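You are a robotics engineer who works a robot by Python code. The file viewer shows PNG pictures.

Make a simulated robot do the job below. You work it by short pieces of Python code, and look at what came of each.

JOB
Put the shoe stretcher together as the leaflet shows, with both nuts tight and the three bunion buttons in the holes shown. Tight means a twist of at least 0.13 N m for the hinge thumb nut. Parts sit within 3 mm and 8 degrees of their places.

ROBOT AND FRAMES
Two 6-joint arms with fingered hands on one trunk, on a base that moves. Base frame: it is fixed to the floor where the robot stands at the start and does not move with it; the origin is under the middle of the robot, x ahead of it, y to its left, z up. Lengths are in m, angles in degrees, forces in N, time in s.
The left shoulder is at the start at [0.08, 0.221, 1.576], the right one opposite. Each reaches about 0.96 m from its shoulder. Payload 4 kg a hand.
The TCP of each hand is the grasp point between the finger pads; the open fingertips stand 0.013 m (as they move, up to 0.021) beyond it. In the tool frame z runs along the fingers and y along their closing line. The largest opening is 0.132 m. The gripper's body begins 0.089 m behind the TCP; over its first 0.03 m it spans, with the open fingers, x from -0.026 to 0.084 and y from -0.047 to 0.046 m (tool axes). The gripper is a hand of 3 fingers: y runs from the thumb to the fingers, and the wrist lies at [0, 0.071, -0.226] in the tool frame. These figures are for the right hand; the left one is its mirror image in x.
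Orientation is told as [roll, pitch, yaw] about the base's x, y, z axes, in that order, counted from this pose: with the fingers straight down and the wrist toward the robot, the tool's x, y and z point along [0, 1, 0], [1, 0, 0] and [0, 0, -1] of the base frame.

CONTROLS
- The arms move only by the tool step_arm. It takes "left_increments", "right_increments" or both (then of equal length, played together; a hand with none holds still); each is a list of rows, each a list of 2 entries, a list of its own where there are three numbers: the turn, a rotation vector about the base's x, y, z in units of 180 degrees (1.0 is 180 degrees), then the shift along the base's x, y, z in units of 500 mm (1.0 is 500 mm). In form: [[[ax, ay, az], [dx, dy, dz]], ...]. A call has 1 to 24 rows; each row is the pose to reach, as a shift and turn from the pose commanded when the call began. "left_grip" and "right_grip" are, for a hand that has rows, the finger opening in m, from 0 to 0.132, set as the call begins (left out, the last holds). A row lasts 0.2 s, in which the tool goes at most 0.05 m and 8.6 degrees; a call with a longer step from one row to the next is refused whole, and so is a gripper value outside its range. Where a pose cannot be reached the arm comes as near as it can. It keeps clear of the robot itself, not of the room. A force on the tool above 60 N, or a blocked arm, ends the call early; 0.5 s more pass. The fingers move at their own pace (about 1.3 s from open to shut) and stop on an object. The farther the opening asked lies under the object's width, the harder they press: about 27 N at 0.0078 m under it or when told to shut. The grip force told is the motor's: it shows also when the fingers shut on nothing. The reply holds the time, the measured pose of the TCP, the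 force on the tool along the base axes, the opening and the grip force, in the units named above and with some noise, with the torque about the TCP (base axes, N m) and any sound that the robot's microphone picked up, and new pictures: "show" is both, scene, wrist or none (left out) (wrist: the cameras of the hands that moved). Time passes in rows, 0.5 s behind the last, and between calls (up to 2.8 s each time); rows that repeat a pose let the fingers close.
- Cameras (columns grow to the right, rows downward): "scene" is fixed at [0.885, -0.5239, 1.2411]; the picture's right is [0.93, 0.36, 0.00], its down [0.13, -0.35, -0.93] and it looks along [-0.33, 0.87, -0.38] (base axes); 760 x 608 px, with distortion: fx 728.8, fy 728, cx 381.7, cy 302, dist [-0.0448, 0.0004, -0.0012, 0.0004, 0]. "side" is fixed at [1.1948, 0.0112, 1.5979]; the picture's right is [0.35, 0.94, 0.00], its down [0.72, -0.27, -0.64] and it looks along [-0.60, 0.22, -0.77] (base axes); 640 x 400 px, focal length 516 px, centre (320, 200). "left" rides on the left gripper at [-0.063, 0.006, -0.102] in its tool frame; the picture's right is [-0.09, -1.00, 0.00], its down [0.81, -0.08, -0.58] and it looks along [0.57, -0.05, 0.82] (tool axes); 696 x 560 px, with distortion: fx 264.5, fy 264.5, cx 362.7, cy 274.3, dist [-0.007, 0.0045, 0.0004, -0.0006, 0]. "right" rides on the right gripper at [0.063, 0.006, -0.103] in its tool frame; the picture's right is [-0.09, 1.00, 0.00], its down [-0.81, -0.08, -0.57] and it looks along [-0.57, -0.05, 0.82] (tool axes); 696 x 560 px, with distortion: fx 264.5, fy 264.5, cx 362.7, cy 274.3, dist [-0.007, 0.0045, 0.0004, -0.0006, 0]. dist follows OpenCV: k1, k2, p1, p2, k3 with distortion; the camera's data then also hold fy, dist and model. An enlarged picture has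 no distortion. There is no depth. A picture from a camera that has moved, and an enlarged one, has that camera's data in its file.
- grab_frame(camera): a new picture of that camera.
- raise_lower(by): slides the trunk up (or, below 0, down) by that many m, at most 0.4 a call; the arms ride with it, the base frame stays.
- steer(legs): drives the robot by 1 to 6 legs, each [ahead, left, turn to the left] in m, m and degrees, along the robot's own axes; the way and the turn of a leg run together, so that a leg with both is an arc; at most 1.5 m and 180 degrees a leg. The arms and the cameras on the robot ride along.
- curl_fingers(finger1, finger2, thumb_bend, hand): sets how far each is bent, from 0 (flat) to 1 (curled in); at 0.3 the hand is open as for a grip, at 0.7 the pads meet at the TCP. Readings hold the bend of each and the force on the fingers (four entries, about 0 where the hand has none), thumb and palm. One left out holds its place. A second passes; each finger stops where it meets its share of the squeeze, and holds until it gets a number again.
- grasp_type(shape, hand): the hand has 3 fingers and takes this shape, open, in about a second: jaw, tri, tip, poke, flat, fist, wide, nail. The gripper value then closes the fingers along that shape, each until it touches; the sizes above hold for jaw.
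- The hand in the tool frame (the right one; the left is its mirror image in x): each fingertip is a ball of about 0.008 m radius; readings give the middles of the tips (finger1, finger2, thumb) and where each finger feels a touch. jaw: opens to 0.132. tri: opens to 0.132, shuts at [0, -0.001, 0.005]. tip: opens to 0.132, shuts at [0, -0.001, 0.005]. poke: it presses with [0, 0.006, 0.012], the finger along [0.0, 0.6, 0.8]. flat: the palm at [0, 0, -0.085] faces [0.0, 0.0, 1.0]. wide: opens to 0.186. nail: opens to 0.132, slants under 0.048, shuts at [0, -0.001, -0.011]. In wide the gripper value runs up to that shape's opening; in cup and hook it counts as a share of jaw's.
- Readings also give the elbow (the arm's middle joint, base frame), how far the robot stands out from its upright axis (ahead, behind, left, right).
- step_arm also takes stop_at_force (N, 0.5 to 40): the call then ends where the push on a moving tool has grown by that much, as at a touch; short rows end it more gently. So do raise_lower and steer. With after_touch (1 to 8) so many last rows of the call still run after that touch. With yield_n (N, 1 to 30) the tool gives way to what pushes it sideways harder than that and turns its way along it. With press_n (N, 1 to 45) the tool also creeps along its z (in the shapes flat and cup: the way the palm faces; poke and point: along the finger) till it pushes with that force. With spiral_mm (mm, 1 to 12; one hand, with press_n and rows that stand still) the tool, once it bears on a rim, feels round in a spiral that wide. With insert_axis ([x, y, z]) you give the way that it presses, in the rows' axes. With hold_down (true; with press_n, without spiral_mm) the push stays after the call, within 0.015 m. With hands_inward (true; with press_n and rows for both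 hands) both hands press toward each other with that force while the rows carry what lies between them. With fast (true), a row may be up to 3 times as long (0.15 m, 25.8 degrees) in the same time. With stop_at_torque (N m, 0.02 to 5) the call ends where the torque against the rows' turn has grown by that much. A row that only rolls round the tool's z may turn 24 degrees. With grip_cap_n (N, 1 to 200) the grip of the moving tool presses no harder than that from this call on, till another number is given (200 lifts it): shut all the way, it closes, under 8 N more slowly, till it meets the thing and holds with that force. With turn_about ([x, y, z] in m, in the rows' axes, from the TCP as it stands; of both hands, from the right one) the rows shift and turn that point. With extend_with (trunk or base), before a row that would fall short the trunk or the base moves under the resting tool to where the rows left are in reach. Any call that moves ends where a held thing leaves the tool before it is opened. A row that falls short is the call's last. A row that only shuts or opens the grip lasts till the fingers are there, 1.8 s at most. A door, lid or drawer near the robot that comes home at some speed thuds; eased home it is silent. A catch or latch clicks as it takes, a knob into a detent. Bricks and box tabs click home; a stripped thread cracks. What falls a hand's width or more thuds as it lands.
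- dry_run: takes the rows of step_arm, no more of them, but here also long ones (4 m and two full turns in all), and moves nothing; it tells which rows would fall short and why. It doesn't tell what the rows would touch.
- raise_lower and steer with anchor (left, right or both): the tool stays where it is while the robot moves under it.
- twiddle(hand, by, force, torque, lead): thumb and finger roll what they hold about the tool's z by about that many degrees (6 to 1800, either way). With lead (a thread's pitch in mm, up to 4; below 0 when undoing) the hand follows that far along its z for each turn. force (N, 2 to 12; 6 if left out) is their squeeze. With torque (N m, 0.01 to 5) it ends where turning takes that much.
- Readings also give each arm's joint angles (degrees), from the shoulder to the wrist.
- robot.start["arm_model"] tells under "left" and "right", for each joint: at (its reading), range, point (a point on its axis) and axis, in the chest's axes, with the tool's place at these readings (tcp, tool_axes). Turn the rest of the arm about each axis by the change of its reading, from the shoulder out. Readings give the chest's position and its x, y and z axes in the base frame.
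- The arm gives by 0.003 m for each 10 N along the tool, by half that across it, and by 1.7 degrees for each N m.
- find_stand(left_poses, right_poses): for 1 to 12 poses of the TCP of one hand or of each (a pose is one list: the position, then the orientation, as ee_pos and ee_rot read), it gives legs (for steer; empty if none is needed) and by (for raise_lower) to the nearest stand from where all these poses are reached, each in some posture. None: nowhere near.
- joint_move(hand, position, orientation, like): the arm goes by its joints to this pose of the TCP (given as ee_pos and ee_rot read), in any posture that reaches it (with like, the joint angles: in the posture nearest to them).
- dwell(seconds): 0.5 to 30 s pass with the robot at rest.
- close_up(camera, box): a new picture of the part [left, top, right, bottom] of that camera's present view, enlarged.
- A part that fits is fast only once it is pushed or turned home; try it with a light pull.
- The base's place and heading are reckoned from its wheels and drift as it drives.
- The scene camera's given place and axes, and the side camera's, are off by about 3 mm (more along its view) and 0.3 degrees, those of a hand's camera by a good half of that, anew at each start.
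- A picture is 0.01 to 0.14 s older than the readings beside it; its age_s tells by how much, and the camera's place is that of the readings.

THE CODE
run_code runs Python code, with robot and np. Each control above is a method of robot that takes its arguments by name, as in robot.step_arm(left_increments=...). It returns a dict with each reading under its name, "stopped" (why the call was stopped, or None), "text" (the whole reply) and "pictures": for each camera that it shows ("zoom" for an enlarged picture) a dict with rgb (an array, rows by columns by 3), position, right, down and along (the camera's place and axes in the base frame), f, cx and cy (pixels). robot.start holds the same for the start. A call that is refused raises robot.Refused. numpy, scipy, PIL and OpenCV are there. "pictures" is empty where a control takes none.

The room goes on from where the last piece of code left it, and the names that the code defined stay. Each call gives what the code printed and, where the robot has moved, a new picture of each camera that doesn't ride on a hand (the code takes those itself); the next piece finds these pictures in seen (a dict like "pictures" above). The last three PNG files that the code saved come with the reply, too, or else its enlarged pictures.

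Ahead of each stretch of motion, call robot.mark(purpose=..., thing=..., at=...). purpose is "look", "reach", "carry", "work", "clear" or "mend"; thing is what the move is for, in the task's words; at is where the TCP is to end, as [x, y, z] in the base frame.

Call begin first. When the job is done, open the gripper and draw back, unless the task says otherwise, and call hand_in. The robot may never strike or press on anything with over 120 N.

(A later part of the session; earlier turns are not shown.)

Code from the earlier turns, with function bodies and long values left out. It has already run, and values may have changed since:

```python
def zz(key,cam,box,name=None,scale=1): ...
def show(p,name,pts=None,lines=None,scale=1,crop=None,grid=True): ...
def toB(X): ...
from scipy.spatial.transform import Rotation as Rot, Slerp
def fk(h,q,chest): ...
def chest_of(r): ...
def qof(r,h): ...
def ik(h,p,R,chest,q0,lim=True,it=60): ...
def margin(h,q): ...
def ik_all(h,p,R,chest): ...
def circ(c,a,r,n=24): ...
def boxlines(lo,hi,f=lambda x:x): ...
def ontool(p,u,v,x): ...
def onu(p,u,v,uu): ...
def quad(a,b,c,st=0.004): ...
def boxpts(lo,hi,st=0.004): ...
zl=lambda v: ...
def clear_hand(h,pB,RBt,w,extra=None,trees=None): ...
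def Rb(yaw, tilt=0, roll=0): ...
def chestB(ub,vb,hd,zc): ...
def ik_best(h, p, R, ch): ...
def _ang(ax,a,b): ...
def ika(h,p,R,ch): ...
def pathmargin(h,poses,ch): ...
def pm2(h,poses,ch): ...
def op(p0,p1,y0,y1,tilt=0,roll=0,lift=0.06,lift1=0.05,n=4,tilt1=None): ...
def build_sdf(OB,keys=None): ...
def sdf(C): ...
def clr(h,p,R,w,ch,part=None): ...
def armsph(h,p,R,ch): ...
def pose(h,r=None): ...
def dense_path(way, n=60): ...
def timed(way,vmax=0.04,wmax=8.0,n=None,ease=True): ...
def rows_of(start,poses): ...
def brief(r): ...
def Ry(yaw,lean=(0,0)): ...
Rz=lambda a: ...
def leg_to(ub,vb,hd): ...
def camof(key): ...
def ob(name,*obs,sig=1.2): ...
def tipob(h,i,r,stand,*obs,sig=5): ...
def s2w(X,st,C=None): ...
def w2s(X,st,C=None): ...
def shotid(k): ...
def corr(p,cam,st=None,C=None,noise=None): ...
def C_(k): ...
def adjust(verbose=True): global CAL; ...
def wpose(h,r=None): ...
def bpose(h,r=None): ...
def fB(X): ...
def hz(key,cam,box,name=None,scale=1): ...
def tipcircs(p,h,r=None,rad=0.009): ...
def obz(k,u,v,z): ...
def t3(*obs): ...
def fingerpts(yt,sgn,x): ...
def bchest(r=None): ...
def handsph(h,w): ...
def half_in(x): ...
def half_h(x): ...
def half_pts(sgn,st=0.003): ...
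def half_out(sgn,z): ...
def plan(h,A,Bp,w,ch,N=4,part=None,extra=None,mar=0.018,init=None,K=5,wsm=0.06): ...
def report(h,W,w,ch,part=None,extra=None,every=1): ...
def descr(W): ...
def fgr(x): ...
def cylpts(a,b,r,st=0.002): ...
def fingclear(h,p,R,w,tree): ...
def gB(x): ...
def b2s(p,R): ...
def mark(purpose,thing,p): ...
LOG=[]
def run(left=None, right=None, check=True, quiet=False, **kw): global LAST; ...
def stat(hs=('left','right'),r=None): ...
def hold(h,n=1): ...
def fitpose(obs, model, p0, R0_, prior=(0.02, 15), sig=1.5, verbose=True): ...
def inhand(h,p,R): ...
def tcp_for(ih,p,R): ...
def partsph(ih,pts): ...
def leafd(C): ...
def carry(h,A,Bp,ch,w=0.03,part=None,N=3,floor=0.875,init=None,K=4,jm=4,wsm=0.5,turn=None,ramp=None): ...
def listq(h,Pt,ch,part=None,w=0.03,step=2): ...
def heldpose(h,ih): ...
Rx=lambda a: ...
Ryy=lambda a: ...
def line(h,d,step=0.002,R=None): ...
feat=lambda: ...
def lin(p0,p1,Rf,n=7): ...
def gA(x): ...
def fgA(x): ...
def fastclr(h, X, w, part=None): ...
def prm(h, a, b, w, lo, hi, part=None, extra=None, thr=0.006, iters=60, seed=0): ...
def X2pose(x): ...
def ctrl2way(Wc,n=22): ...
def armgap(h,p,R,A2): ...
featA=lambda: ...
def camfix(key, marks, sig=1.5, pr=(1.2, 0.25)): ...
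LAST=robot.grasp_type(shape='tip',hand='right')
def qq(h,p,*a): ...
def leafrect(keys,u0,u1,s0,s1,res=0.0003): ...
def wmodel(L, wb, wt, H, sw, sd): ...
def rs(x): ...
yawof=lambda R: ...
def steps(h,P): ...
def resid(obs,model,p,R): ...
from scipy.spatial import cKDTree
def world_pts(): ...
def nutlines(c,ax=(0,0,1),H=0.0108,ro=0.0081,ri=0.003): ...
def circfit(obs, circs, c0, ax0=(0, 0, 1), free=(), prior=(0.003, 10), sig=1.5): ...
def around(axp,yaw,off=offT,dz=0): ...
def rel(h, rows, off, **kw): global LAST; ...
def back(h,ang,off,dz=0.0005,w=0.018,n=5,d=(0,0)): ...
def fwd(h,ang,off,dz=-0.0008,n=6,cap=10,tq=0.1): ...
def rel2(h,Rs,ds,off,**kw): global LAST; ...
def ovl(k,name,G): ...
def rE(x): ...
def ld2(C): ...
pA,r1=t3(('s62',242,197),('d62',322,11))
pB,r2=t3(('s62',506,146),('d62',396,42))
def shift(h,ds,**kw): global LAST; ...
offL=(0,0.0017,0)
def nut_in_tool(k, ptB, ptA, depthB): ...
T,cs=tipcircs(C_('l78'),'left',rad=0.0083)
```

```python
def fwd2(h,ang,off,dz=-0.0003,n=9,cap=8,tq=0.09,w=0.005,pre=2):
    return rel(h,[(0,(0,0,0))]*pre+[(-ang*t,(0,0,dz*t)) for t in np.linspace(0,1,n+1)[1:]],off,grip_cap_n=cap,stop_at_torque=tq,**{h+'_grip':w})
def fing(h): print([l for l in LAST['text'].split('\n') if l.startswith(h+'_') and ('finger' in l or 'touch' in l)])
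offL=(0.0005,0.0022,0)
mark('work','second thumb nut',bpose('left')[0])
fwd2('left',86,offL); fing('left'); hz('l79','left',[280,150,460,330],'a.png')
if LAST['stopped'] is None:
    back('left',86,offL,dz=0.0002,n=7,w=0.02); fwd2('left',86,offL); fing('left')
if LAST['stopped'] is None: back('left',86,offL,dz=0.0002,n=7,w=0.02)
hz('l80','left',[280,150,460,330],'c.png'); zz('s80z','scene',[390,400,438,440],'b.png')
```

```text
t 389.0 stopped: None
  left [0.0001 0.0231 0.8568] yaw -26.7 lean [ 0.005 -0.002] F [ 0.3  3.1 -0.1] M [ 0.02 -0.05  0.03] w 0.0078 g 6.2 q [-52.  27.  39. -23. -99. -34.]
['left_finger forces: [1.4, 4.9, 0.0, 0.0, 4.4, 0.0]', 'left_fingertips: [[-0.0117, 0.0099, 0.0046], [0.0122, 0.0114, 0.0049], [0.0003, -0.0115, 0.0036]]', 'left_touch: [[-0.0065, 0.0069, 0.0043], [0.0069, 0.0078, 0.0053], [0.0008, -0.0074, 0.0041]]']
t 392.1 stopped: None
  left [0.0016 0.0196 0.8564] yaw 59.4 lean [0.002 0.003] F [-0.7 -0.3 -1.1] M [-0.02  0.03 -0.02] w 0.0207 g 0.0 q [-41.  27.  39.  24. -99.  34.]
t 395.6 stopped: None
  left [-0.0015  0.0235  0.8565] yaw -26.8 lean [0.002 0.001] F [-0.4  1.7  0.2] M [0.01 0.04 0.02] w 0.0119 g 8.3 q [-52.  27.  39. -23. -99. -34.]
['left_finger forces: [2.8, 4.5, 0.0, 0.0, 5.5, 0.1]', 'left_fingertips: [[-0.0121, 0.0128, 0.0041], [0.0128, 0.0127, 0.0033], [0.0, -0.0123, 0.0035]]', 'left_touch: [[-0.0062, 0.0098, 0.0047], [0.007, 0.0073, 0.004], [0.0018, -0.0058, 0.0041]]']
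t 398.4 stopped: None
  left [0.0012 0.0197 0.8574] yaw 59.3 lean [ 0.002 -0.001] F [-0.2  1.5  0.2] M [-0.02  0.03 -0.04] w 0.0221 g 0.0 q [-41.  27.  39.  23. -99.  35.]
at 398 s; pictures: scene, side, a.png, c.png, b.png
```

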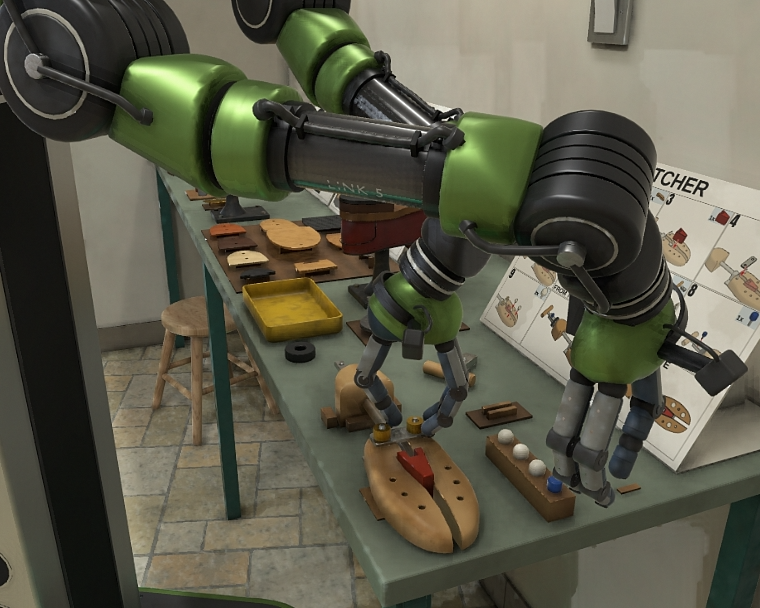

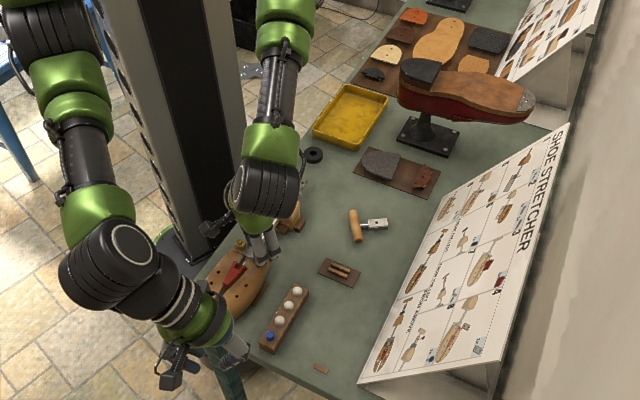

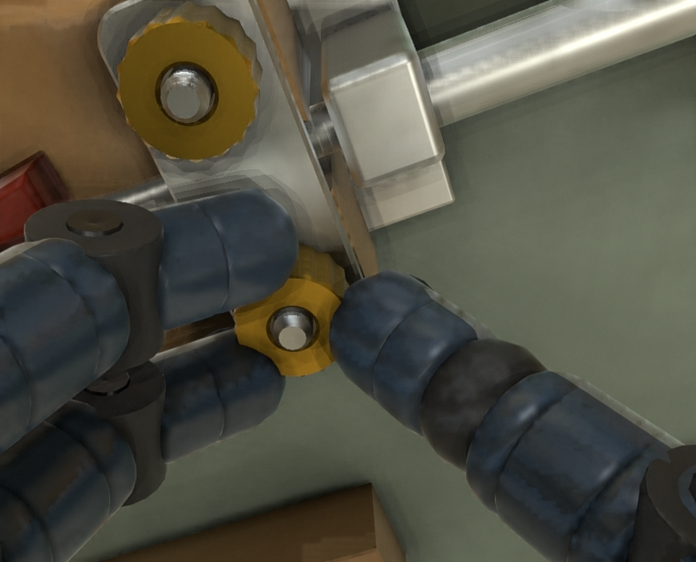

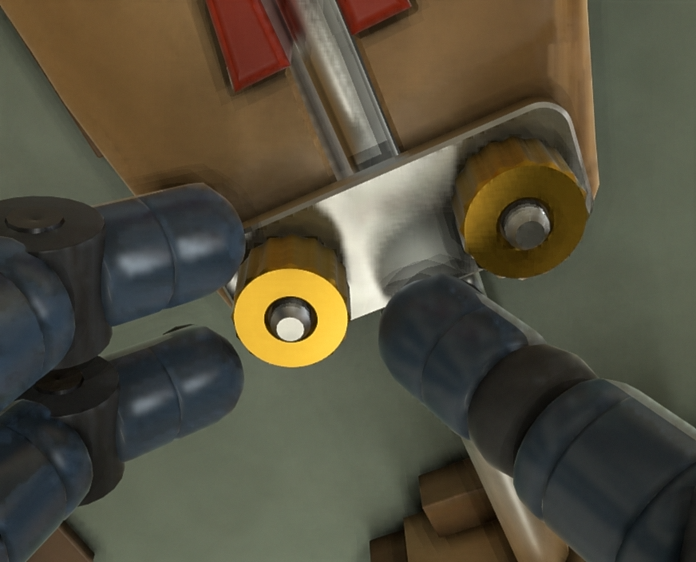

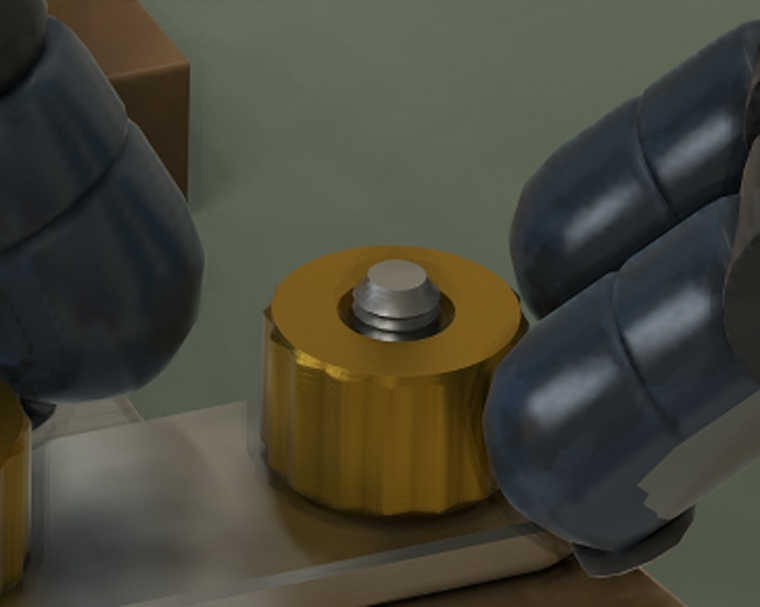

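```python
fwd2('left',86,offL,dz=-0.0003); fing('left')
if LAST['stopped'] is None:
    back('left',86,offL,dz=0.0001,n=7,w=0.02,d=(0,0.0003)); fwd2('left',86,offL,w=0.004,cap=10,tq=0.1); fing('left')
hz('l81','left',[280,150,460,330],'c.png'); zz('s81z','scene',[390,400,438,440],'b.png')
```

```text
t 401.7 stopped: None
  left [0.0005 0.0226 0.8569] yaw -26.8 lean [0.002 0.005] F [1.9 1.1 0.9] M [ 0.03 -0.04  0.  ] w 0.0119 g 8.1 q [-52.  27.  39. -23. -99. -34.]
['left_finger forces: [2.7, 4.2, 0.1, 0.1, 5.0, 0.0]', 'left_fingertips: [[-0.012, 0.0128, 0.0056], [0.0123, 0.012, 0.0033], [0.0002, -0.0128, 0.0028]]', 'left_touch: [[-0.0077, 0.0072, 0.0047], [0.0073, 0.0074, 0.0058], [-0.0002, -0.0052, 0.0049]]']
t 404.4 stopped: None
  left [0.0003 0.021  0.8574] yaw 59.4 lean [ 0.007 -0.002] F [ 0.7  0.8 -0.7] M [0.01 0.01 0.  ] w 0.0186 g 0.1 q [-41.  27.  38.  23. -98.  35.]
t 407.6 stopped: None
  left [0.0003 0.0246 0.8568] yaw -26.9 lean [-0. -0.] F [-0.1  3.4  0.3] M [0.03 0.02 0.02] w 0.0035 g 1.4 q [-52.  27.  39. -23. -99. -34.]
['left_finger forces: [2.4, 4.1, 0.0, 0.1, 1.1, 0.0]', 'left_fingertips: [[-0.012, 0.0103, 0.006], [0.0118, 0.0073, 0.0039], [0.0006, -0.0089, 0.0045]]', 'left_touch: [[-0.0083, 0.0094, 0.0123], [0.0068, 0.0056, 0.0113], [-0.0008, -0.0058, 0.0047]]']
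at 408 s; pictures: scene, side, c.png, b.png
```

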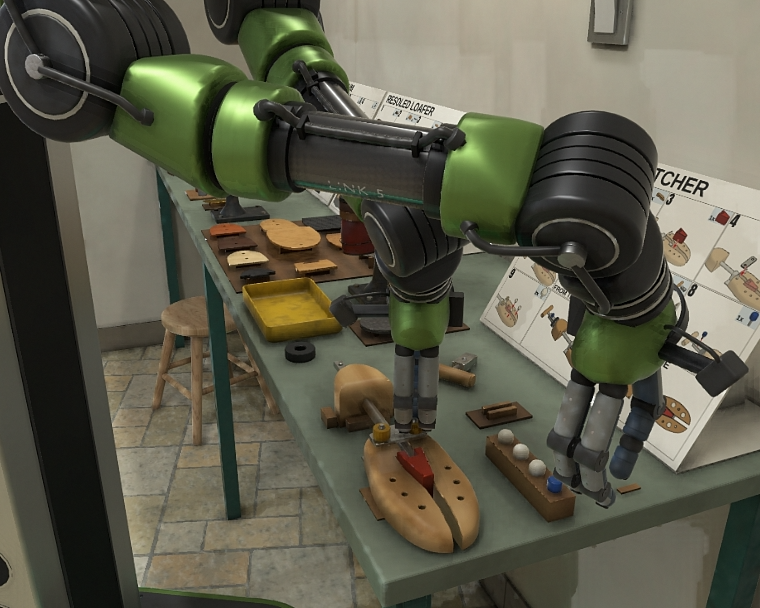

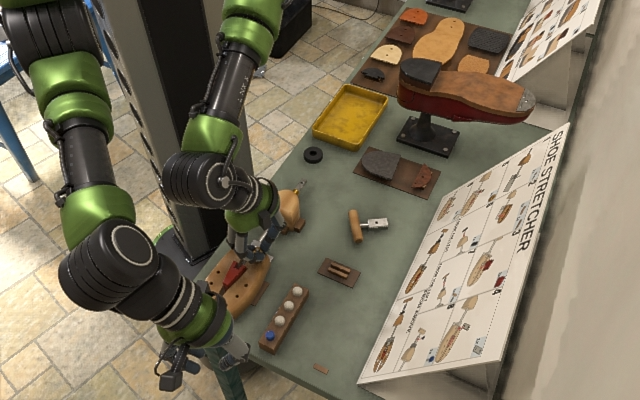

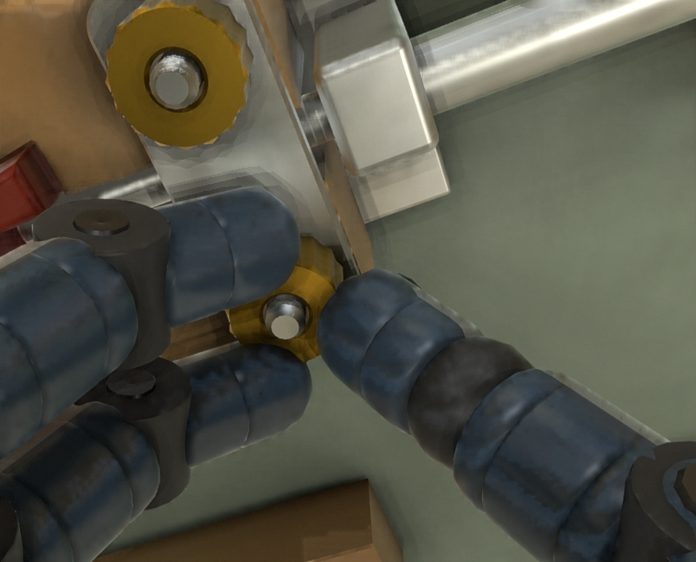

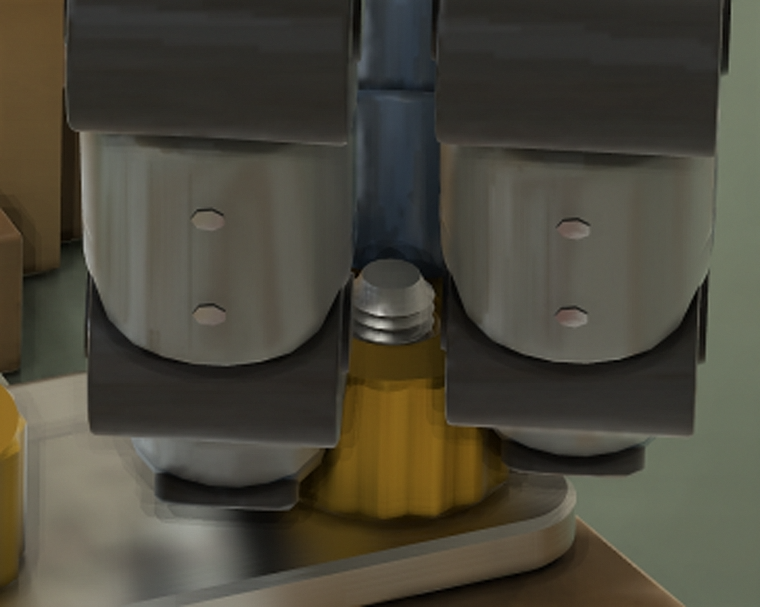

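```python
R0_=bpose('left')[1]; y0=yawof(R0_); ts=np.linspace(0,1,11)
Rs=[R0_]+[Rb(y0+(50-y0)*t,0,-4*max(0,(t-0.4)/0.6)) for t in ts[1:]]; ds=[(0,0,0)]+[(0,0,-0.0008*max(0,(t-0.5)/0.5)) for t in ts[1:]]
rel2('left',Rs,ds,(0.0005,0.0022,0.005),left_grip=0.02); fing('left')
hz('l82','left',[280,150,460,330],'c.png'); zz('s82z','scene',[390,400,438,440],'b.png')
```

```text
t 411.3 stopped: None
  left [-0.0004  0.0211  0.8547] yaw 50.0 lean [-0.041 -0.052] F [-2.1  0.4  0.3] M [ 0.05  0.08 -0.04] w 0.02 g 0.1 q [ -43.   24.   44.   18. -100.   29.]
['left_finger forces: [0.0, 0.0, 0.0, 0.0, 0.0, 0.0]', 'left_fingertips: [[-0.0122, 0.018, 0.0065], [0.0122, 0.0177, 0.0054], [-0.0003, -0.0193, 0.0037]]']
at 411 s; pictures: scene, side, c.png, b.png
```

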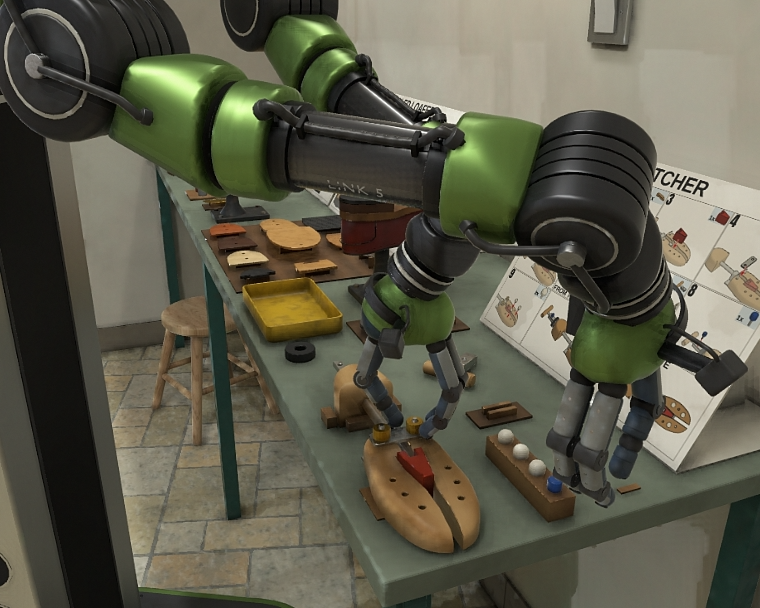

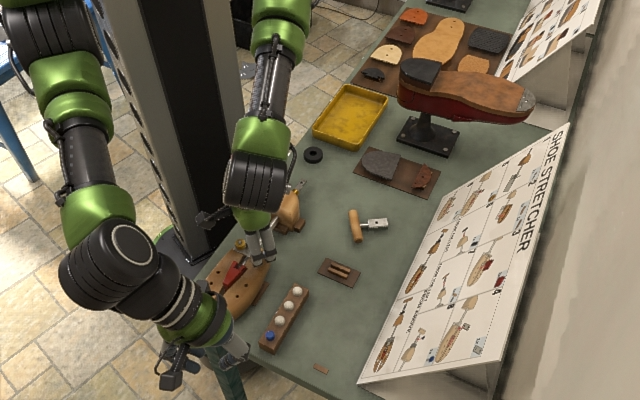

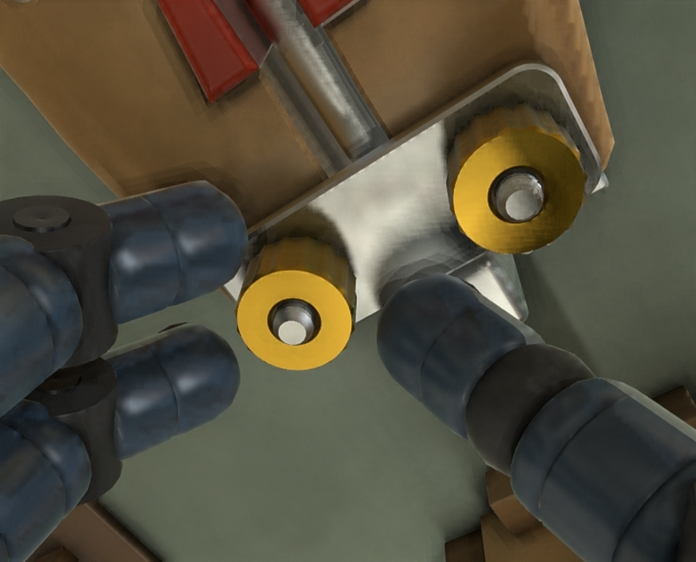

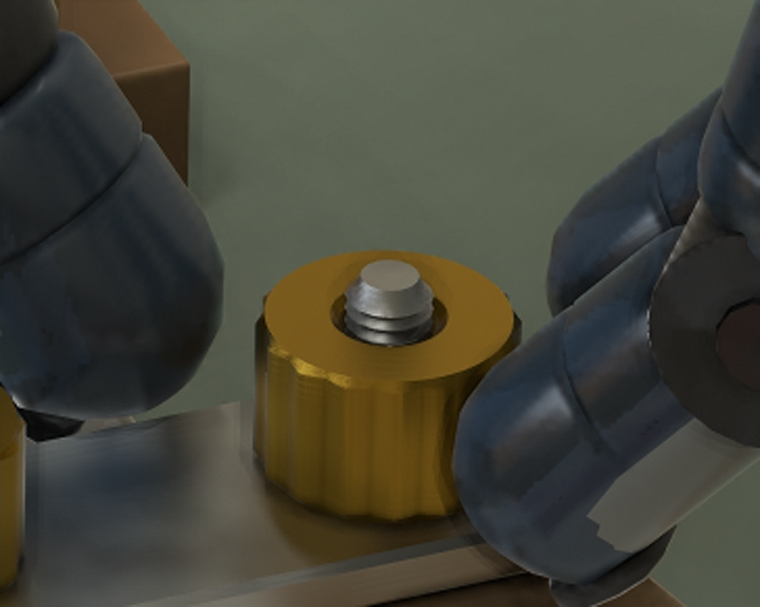

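```python
yv=bpose('left')[1][:,1].copy(); yv[2]=0; dsh=-0.002*yv+[0,0,0.0003]
rel('left',[(0,dsh*0.0),(0,dsh*0.5),(0,dsh),(0,dsh),(0,dsh)]+[(-4.5*i,dsh) for i in range(1,17)],(0.0005,0.0045,0.008),grip_cap_n=27,stop_at_torque=0.17,left_grip=0.0)
fing('left')
hz('l83','left',[280,150,460,330],'c.png'); hz('l83z','left',[310,205,390,285],'a.png'); zz('s83z','scene',[390,400,438,440],'b.png')
```

```text
t 417.3 stopped: None
  left [-0.0028  0.0237  0.8576] yaw -21.8 lean [-0.074  0.06 ] F [-1.4  0.2  9.6] M [-0.82 -0.47 -0.01] w 0.0 g 13.6 q [-49.  23.  47. -18. -99. -34.]
['left_finger forces: [135.1, 73.5, 0.0, 0.0, 3.3, 0.0]', 'left_fingertips: [[-0.0117, 0.0037, 0.0062], [0.0123, -0.001, 0.0035], [0.0004, -0.0046, 0.0003]]', 'left_touch: [[-0.0094, 0.0062, 0.0109], [0.008, 0.0035, 0.0093], [0.0002, -0.002, 0.0054]]']
at 417 s; pictures: scene, side, c.png, a.png, b.png
```

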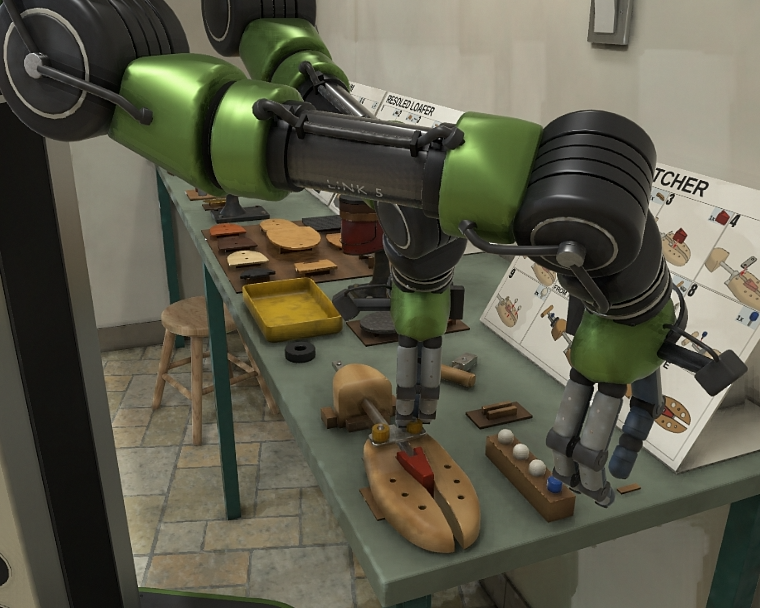

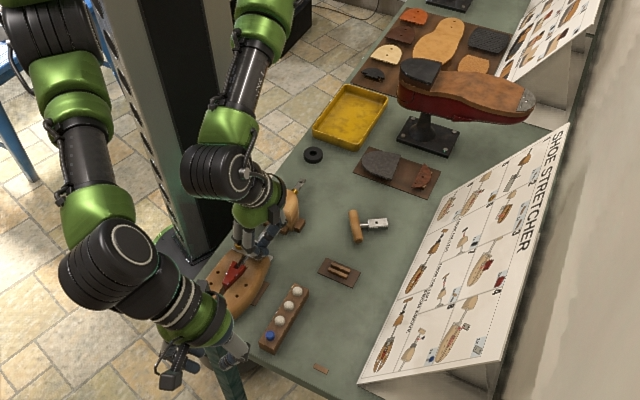

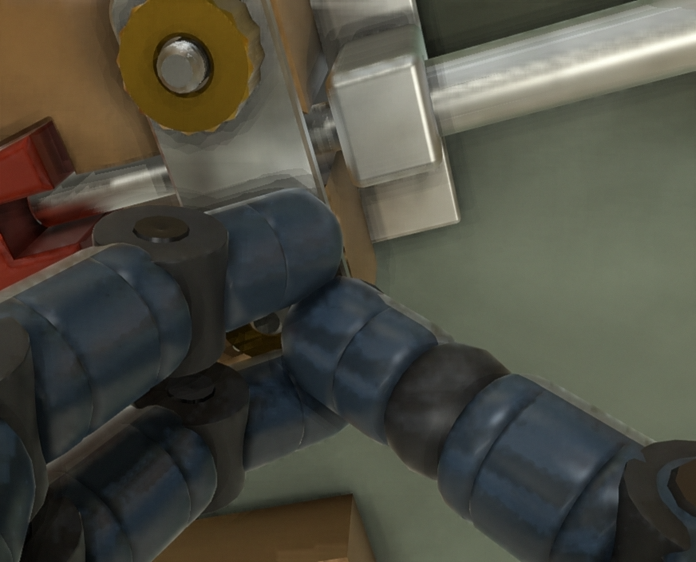

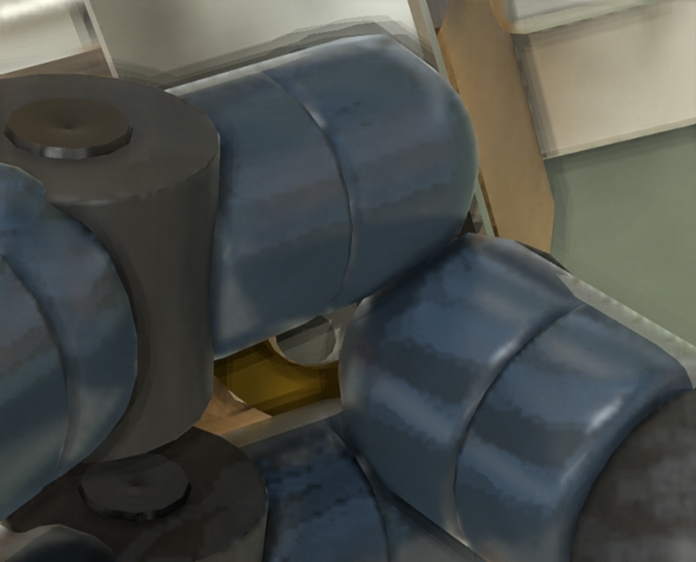

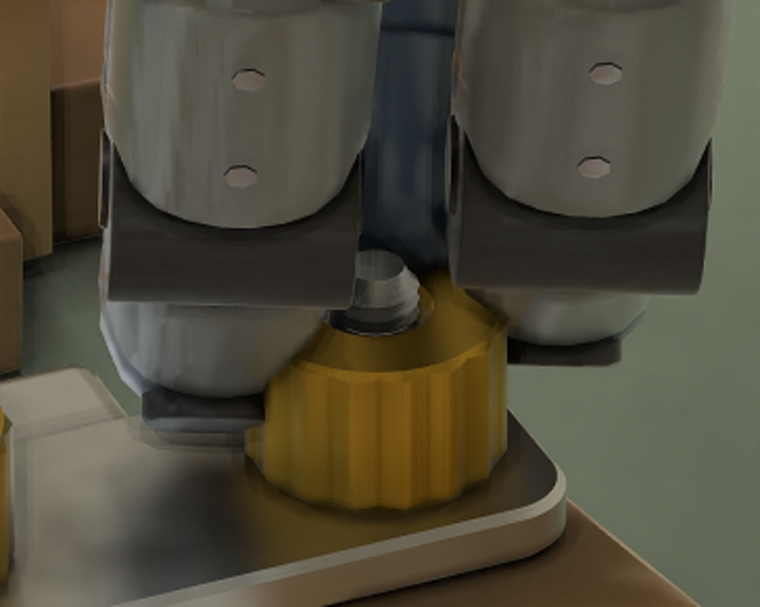

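```python
mark('mend','second thumb nut',bpose('left')[0])
shift('left',[(0,0,0)]*3,left_grip=0.024,grip_cap_n=8); fing('left')
hz('l84','left',[280,150,460,330],'c.png'); zz('s84z','scene',[390,400,438,440],'b.png'); zz('s84','scene',[315,360,515,570],'a.png')
```

```text
t 419.9 stopped: None
  left [-0.0164  0.0284  0.8574] yaw -21.7 lean [-0.069  0.072] F [-22.1   9.5   1.6] M [-0.    0.06  0.03] w 0.025 g 0.1 q [ -48.   21.   49.  -18. -100.  -35.]
['left_finger forces: [25.8, 23.9, 0.0, 0.0, 0.0, 0.1]', 'left_fingertips: [[-0.012, 0.0206, 0.0044], [0.0118, 0.0111, 0.0005], [0.0002, -0.0216, 0.0041]]', 'left_touch: [[-0.0073, 0.0229, 0.0073], [0.0086, 0.0155, 0.0065], -]']
at 420 s; pictures: scene, side, c.png, b.png, a.png
```

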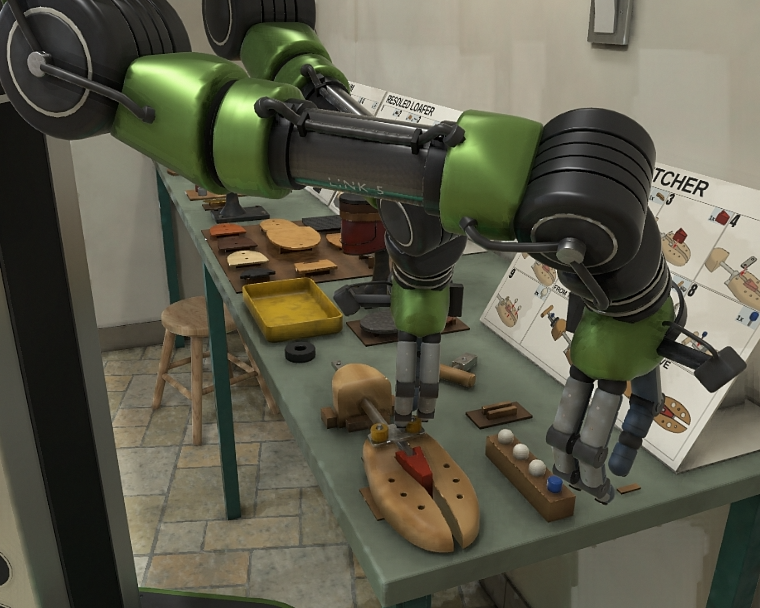

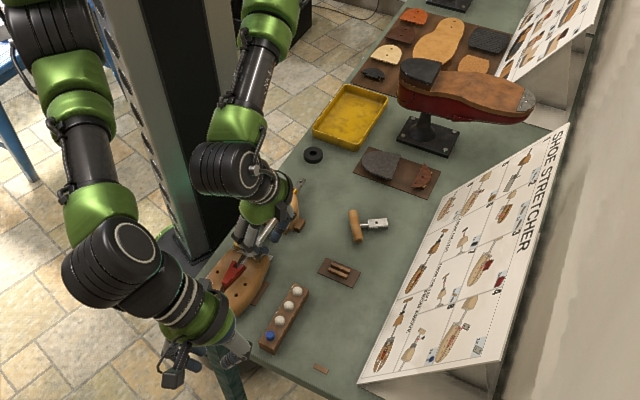

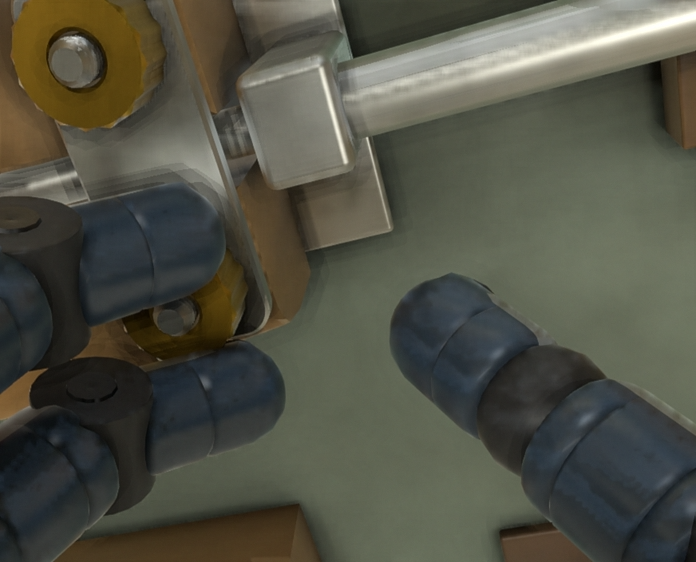

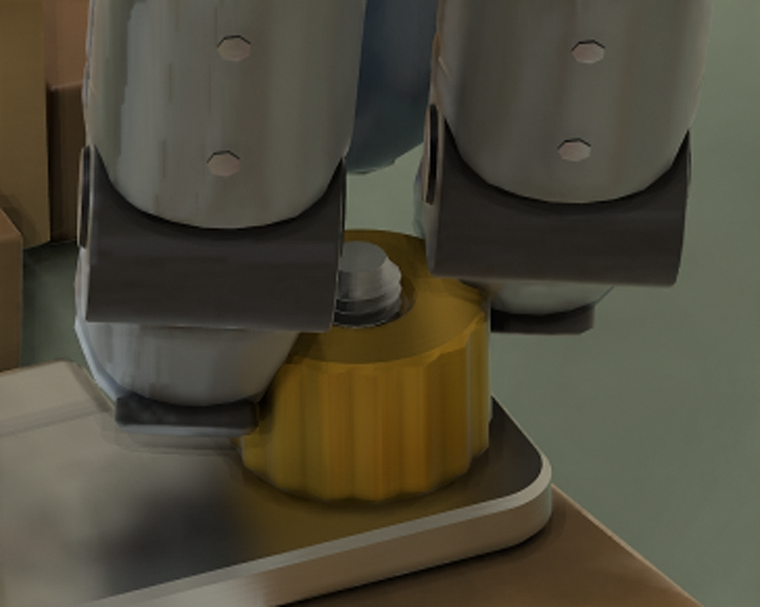

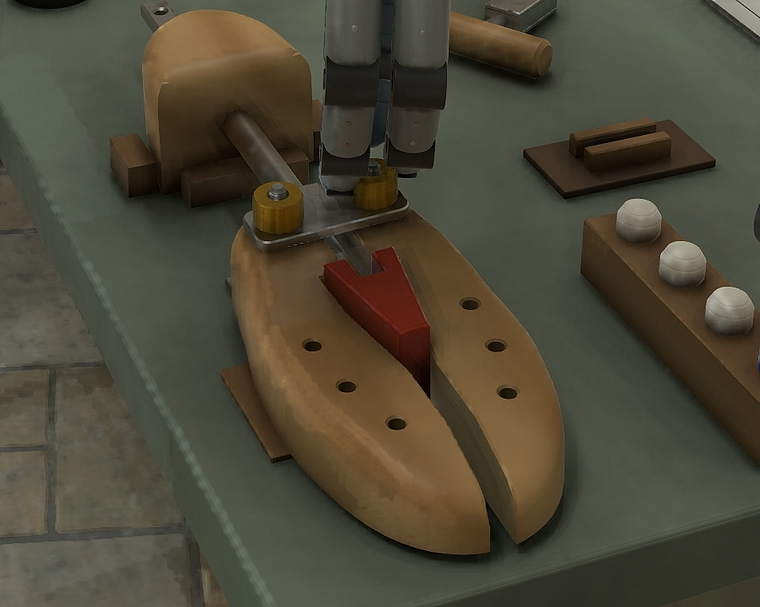

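```python
print(LAST['left_bend'])
LAST=robot.curl_fingers(finger1=0.58,finger2=0.75,hand='left'); LOG.append(LAST); stat(['left']); fing('left'); print(LAST['left_bend'])
hz('l85','left',[260,150,460,350],'c.png'); zz('s85z','scene',[390,400,438,440],'b.png'); zz('s85','scene',[315,360,515,570],'a.png')
```

```text
[0.62, 0.7, 0.63]
t 421.0 stopped: None
  left [-0.0027  0.0252  0.8602] yaw -21.9 lean [-0.084  0.071] F [1.3 4.2 0.6] M [ 0.04 -0.01  0.06] w 0.0357 g 2.1 q [ -49.   22.   48.  -18. -100.  -35.]
['left_shape: fingers', 'left_finger forces: [0.1, 4.5, 0.0, 0.0, 0.1, 0.0]', 'left_fingertips: [[-0.0117, 0.0279, 0.0044], [0.012, 0.007, 0.0012], [0.0002, -0.0216, 0.0041]]', 'left_touch: [-, [0.0064, 0.0048, 0.01], -]']
[0.58, 0.71, 0.63]
at 421 s; pictures: scene, side, c.png, b.png, a.png
```

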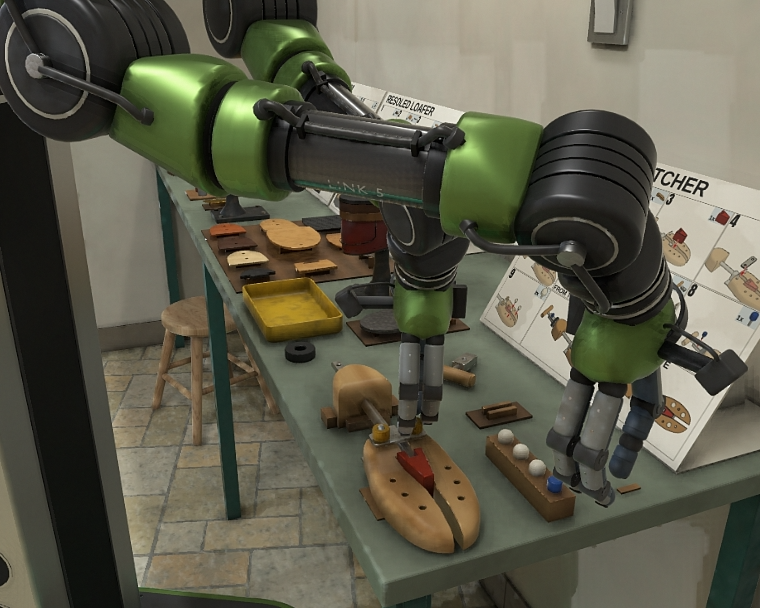

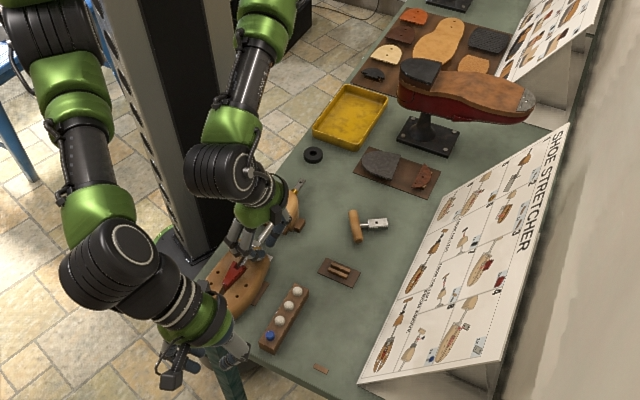

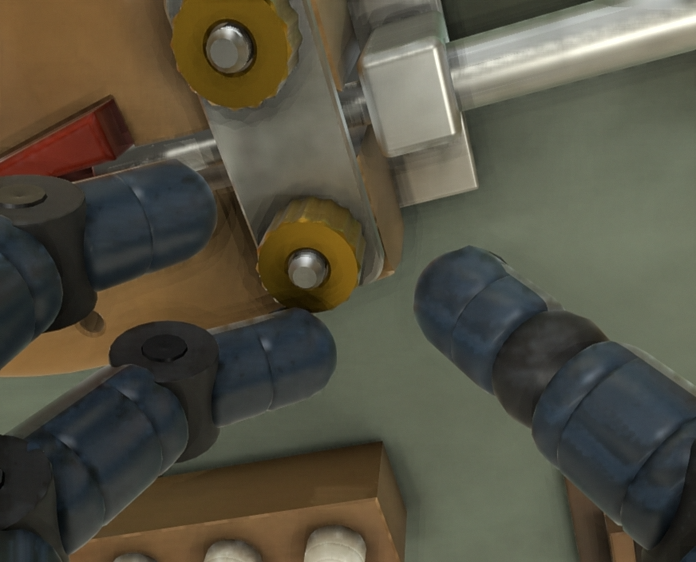

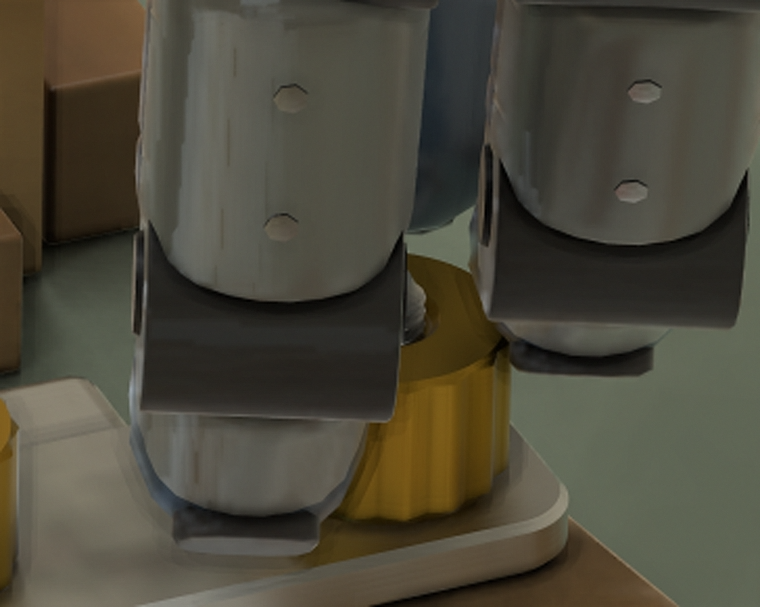

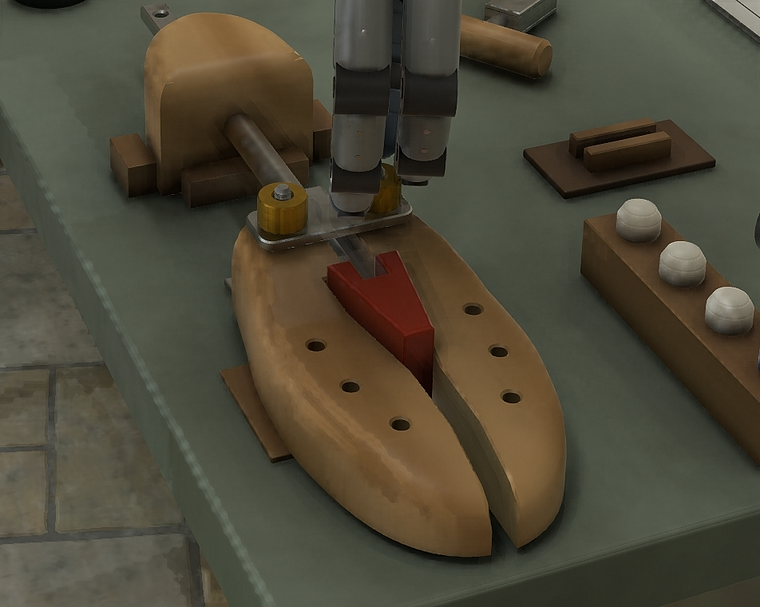

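```python
t,B=nut_in_tool('l85',(307,273),(224,52),0); print('post B tip in tool',t.round(4),B.round(4),bpose('left')[0])
Tl=[np.array(x) for x in LAST['left_fingertips']]
def customS(y1,y2,yt):
    return np.array(fingerpts(y1,1,-0.012)+fingerpts(y2,1,0.012)+fingerpts(-yt,-1,0))
TN2=cKDTree(np.vstack([cylpts([pA[0],pA[1],0.842],[pA[0],pA[1],0.8563],0.003,0.001),cylpts([pA[0],pA[1],0.842],[pA[0],pA[1],0.8528],0.009,0.001),boxpts([0.032,-0.008,0.838],[0.078,0.019,0.842],0.002)]))
for nm,S in(('open',customS(0.023,0.023,-0.022)),('pinch',customS(0.023,0.012,-0.009))):
    out=[]
    for y in range(-30,66,10):
        R=Rb(y,0,-4); p=np.array([pB[0],pB[1],0.8495])-R@[0.006,0.001,0.007]; out.append('%d:%.1f'%(y,1000*(TN2.query(p+S[:,:3]@R.T)[0]-S[:,3]).min()))
    print(nm,out)
zz('d85','side',[170,170,330,335],'a.png')
```

```text
post B tip in tool [-0.0031  0.0054  0.0042] [0.0015 0.0201 0.8567] [-0.0027  0.0252  0.8602]
open ['-30:-3.9', '-20:0.3', '-10:5.1', '0:5.4', '10:3.8', '20:2.9', '30:2.5', '40:3.3', '50:-1.1', '60:-5.0']
pinch ['-30:-3.9', '-20:0.3', '-10:5.1', '0:5.4', '10:3.8', '20:2.9', '30:2.5', '40:3.3', '50:1.4', '60:-0.3']
at 421 s; pictures: a.png
```

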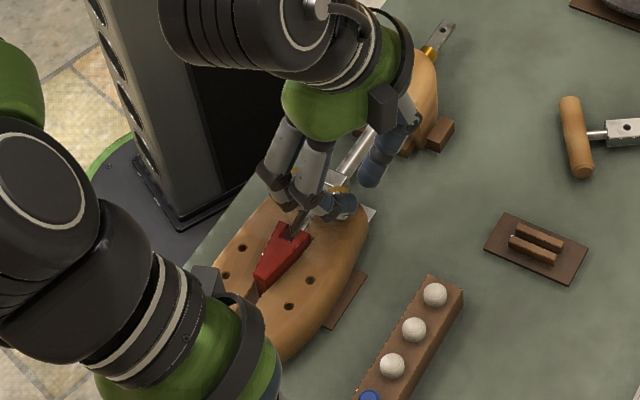

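```python
p0,R0_=bpose('left'); Rt=Rb(42,0,-4); cur=np.array([-0.0015,0.005,0.0042]); tgt=np.array([0.006,0.002,0.0005])
rv=Rot.from_matrix(Rt@R0_.T).as_rotvec(); ts=np.r_[0,0,np.linspace(0,1,10)[1:]]
Rs=[Rot.from_rotvec(rv*t).as_matrix()@R0_ for t in ts]
# keep the post tip fixed in the room while its place in the tool goes from cur to tgt
ds=[-(R@((tgt-cur)*[min(1,1.3*t),t,max(0,2*t-1)])) for R,t in zip(Rs,ts)]
rel2('left',Rs,ds,cur,left_grip=0.028,grip_cap_n=18); fing('left'); print(LAST['left_shape'])
hz('l86','left',[280,150,460,330],'c.png'); zz('s86z','scene',[390,400,438,440],'b.png')
```

```text
t 423.8 stopped: None
  left [0.003  0.0158 0.8534] yaw 42.2 lean [ 0.    -0.042] F [ 0.2 -0.3  0.2] M [ 0.01  0.01 -0.03] w 0.0277 g 0.1 q [-45.  30.  34.  14. -99.  23.]
['left_finger forces: [0.1, 0.0, 0.1, 0.1, 0.0, 0.0]', 'left_fingertips: [[-0.0119, 0.0222, 0.0043], [0.0125, 0.0223, 0.0052], [-0.0001, -0.0226, 0.0035]]']
jaw
at 424 s; pictures: scene, side, c.png, b.png
```

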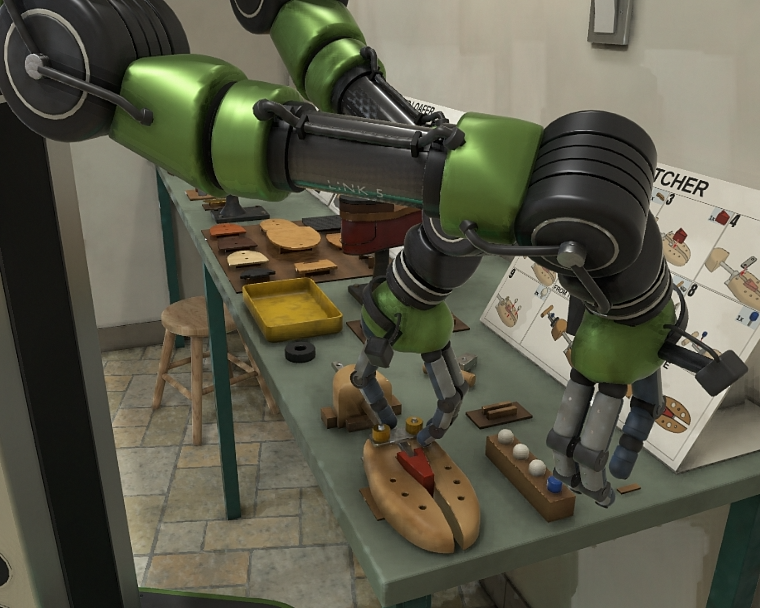

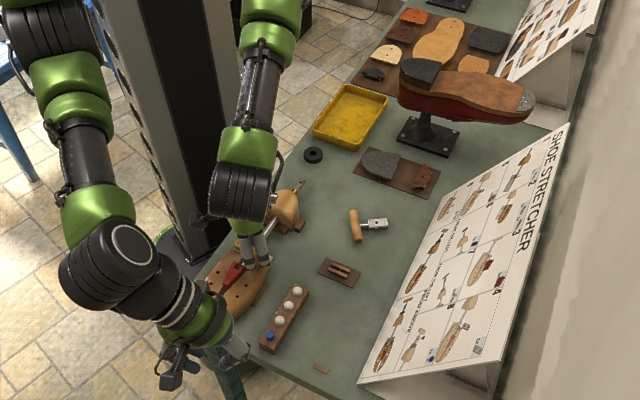

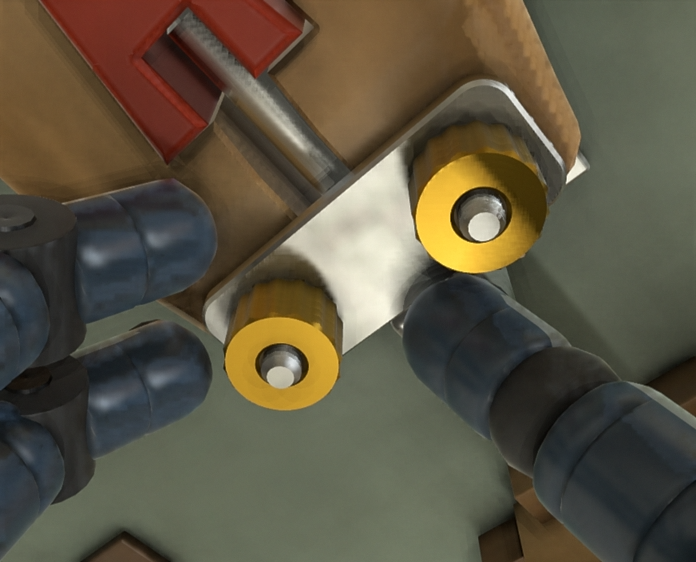

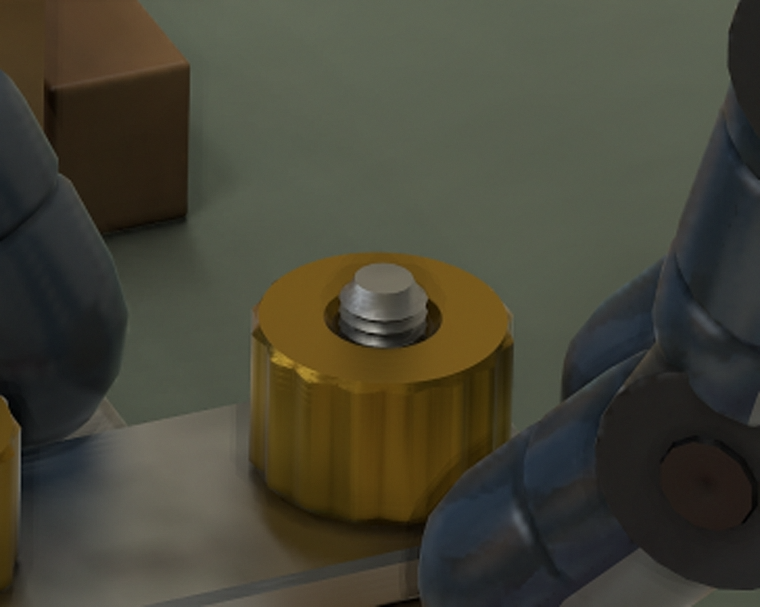

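```python
t,B=nut_in_tool('l86',(280,377),(483,227),0); print('post B tip in tool',t.round(4),B.round(4),bpose('left')[0])
print('l82 was',nut_in_tool('l86',(280,377),(483,227),0)[0].round(4)) if False else None
zz('s86','scene',[370,390,450,460]); T,cs=tipcircs(C_('s86'),'left',rad=0.0083); show(C_('s86'),'a.png',lines=cs); print([toB(x).round(4) for x in T],obz('s86z',384,279,0.8561))
zz('d86','side',[225,220,290,275]); T,cs=tipcircs(C_('d86'),'left',rad=0.0083); show(C_('d86'),'b.png',lines=cs)
```

```text
post B tip in tool [ 0.0052  0.0028 -0.0029] [0.0016 0.0214 0.8566] [0.003  0.0158 0.8534]
[array([0.0275, 0.0221, 0.8494]), array([0.0112, 0.0402, 0.8492]), array([-0.0136,  0.0007,  0.8493])] [0.001  0.0219 0.8561]
at 424 s; pictures: a.png, b.png
```

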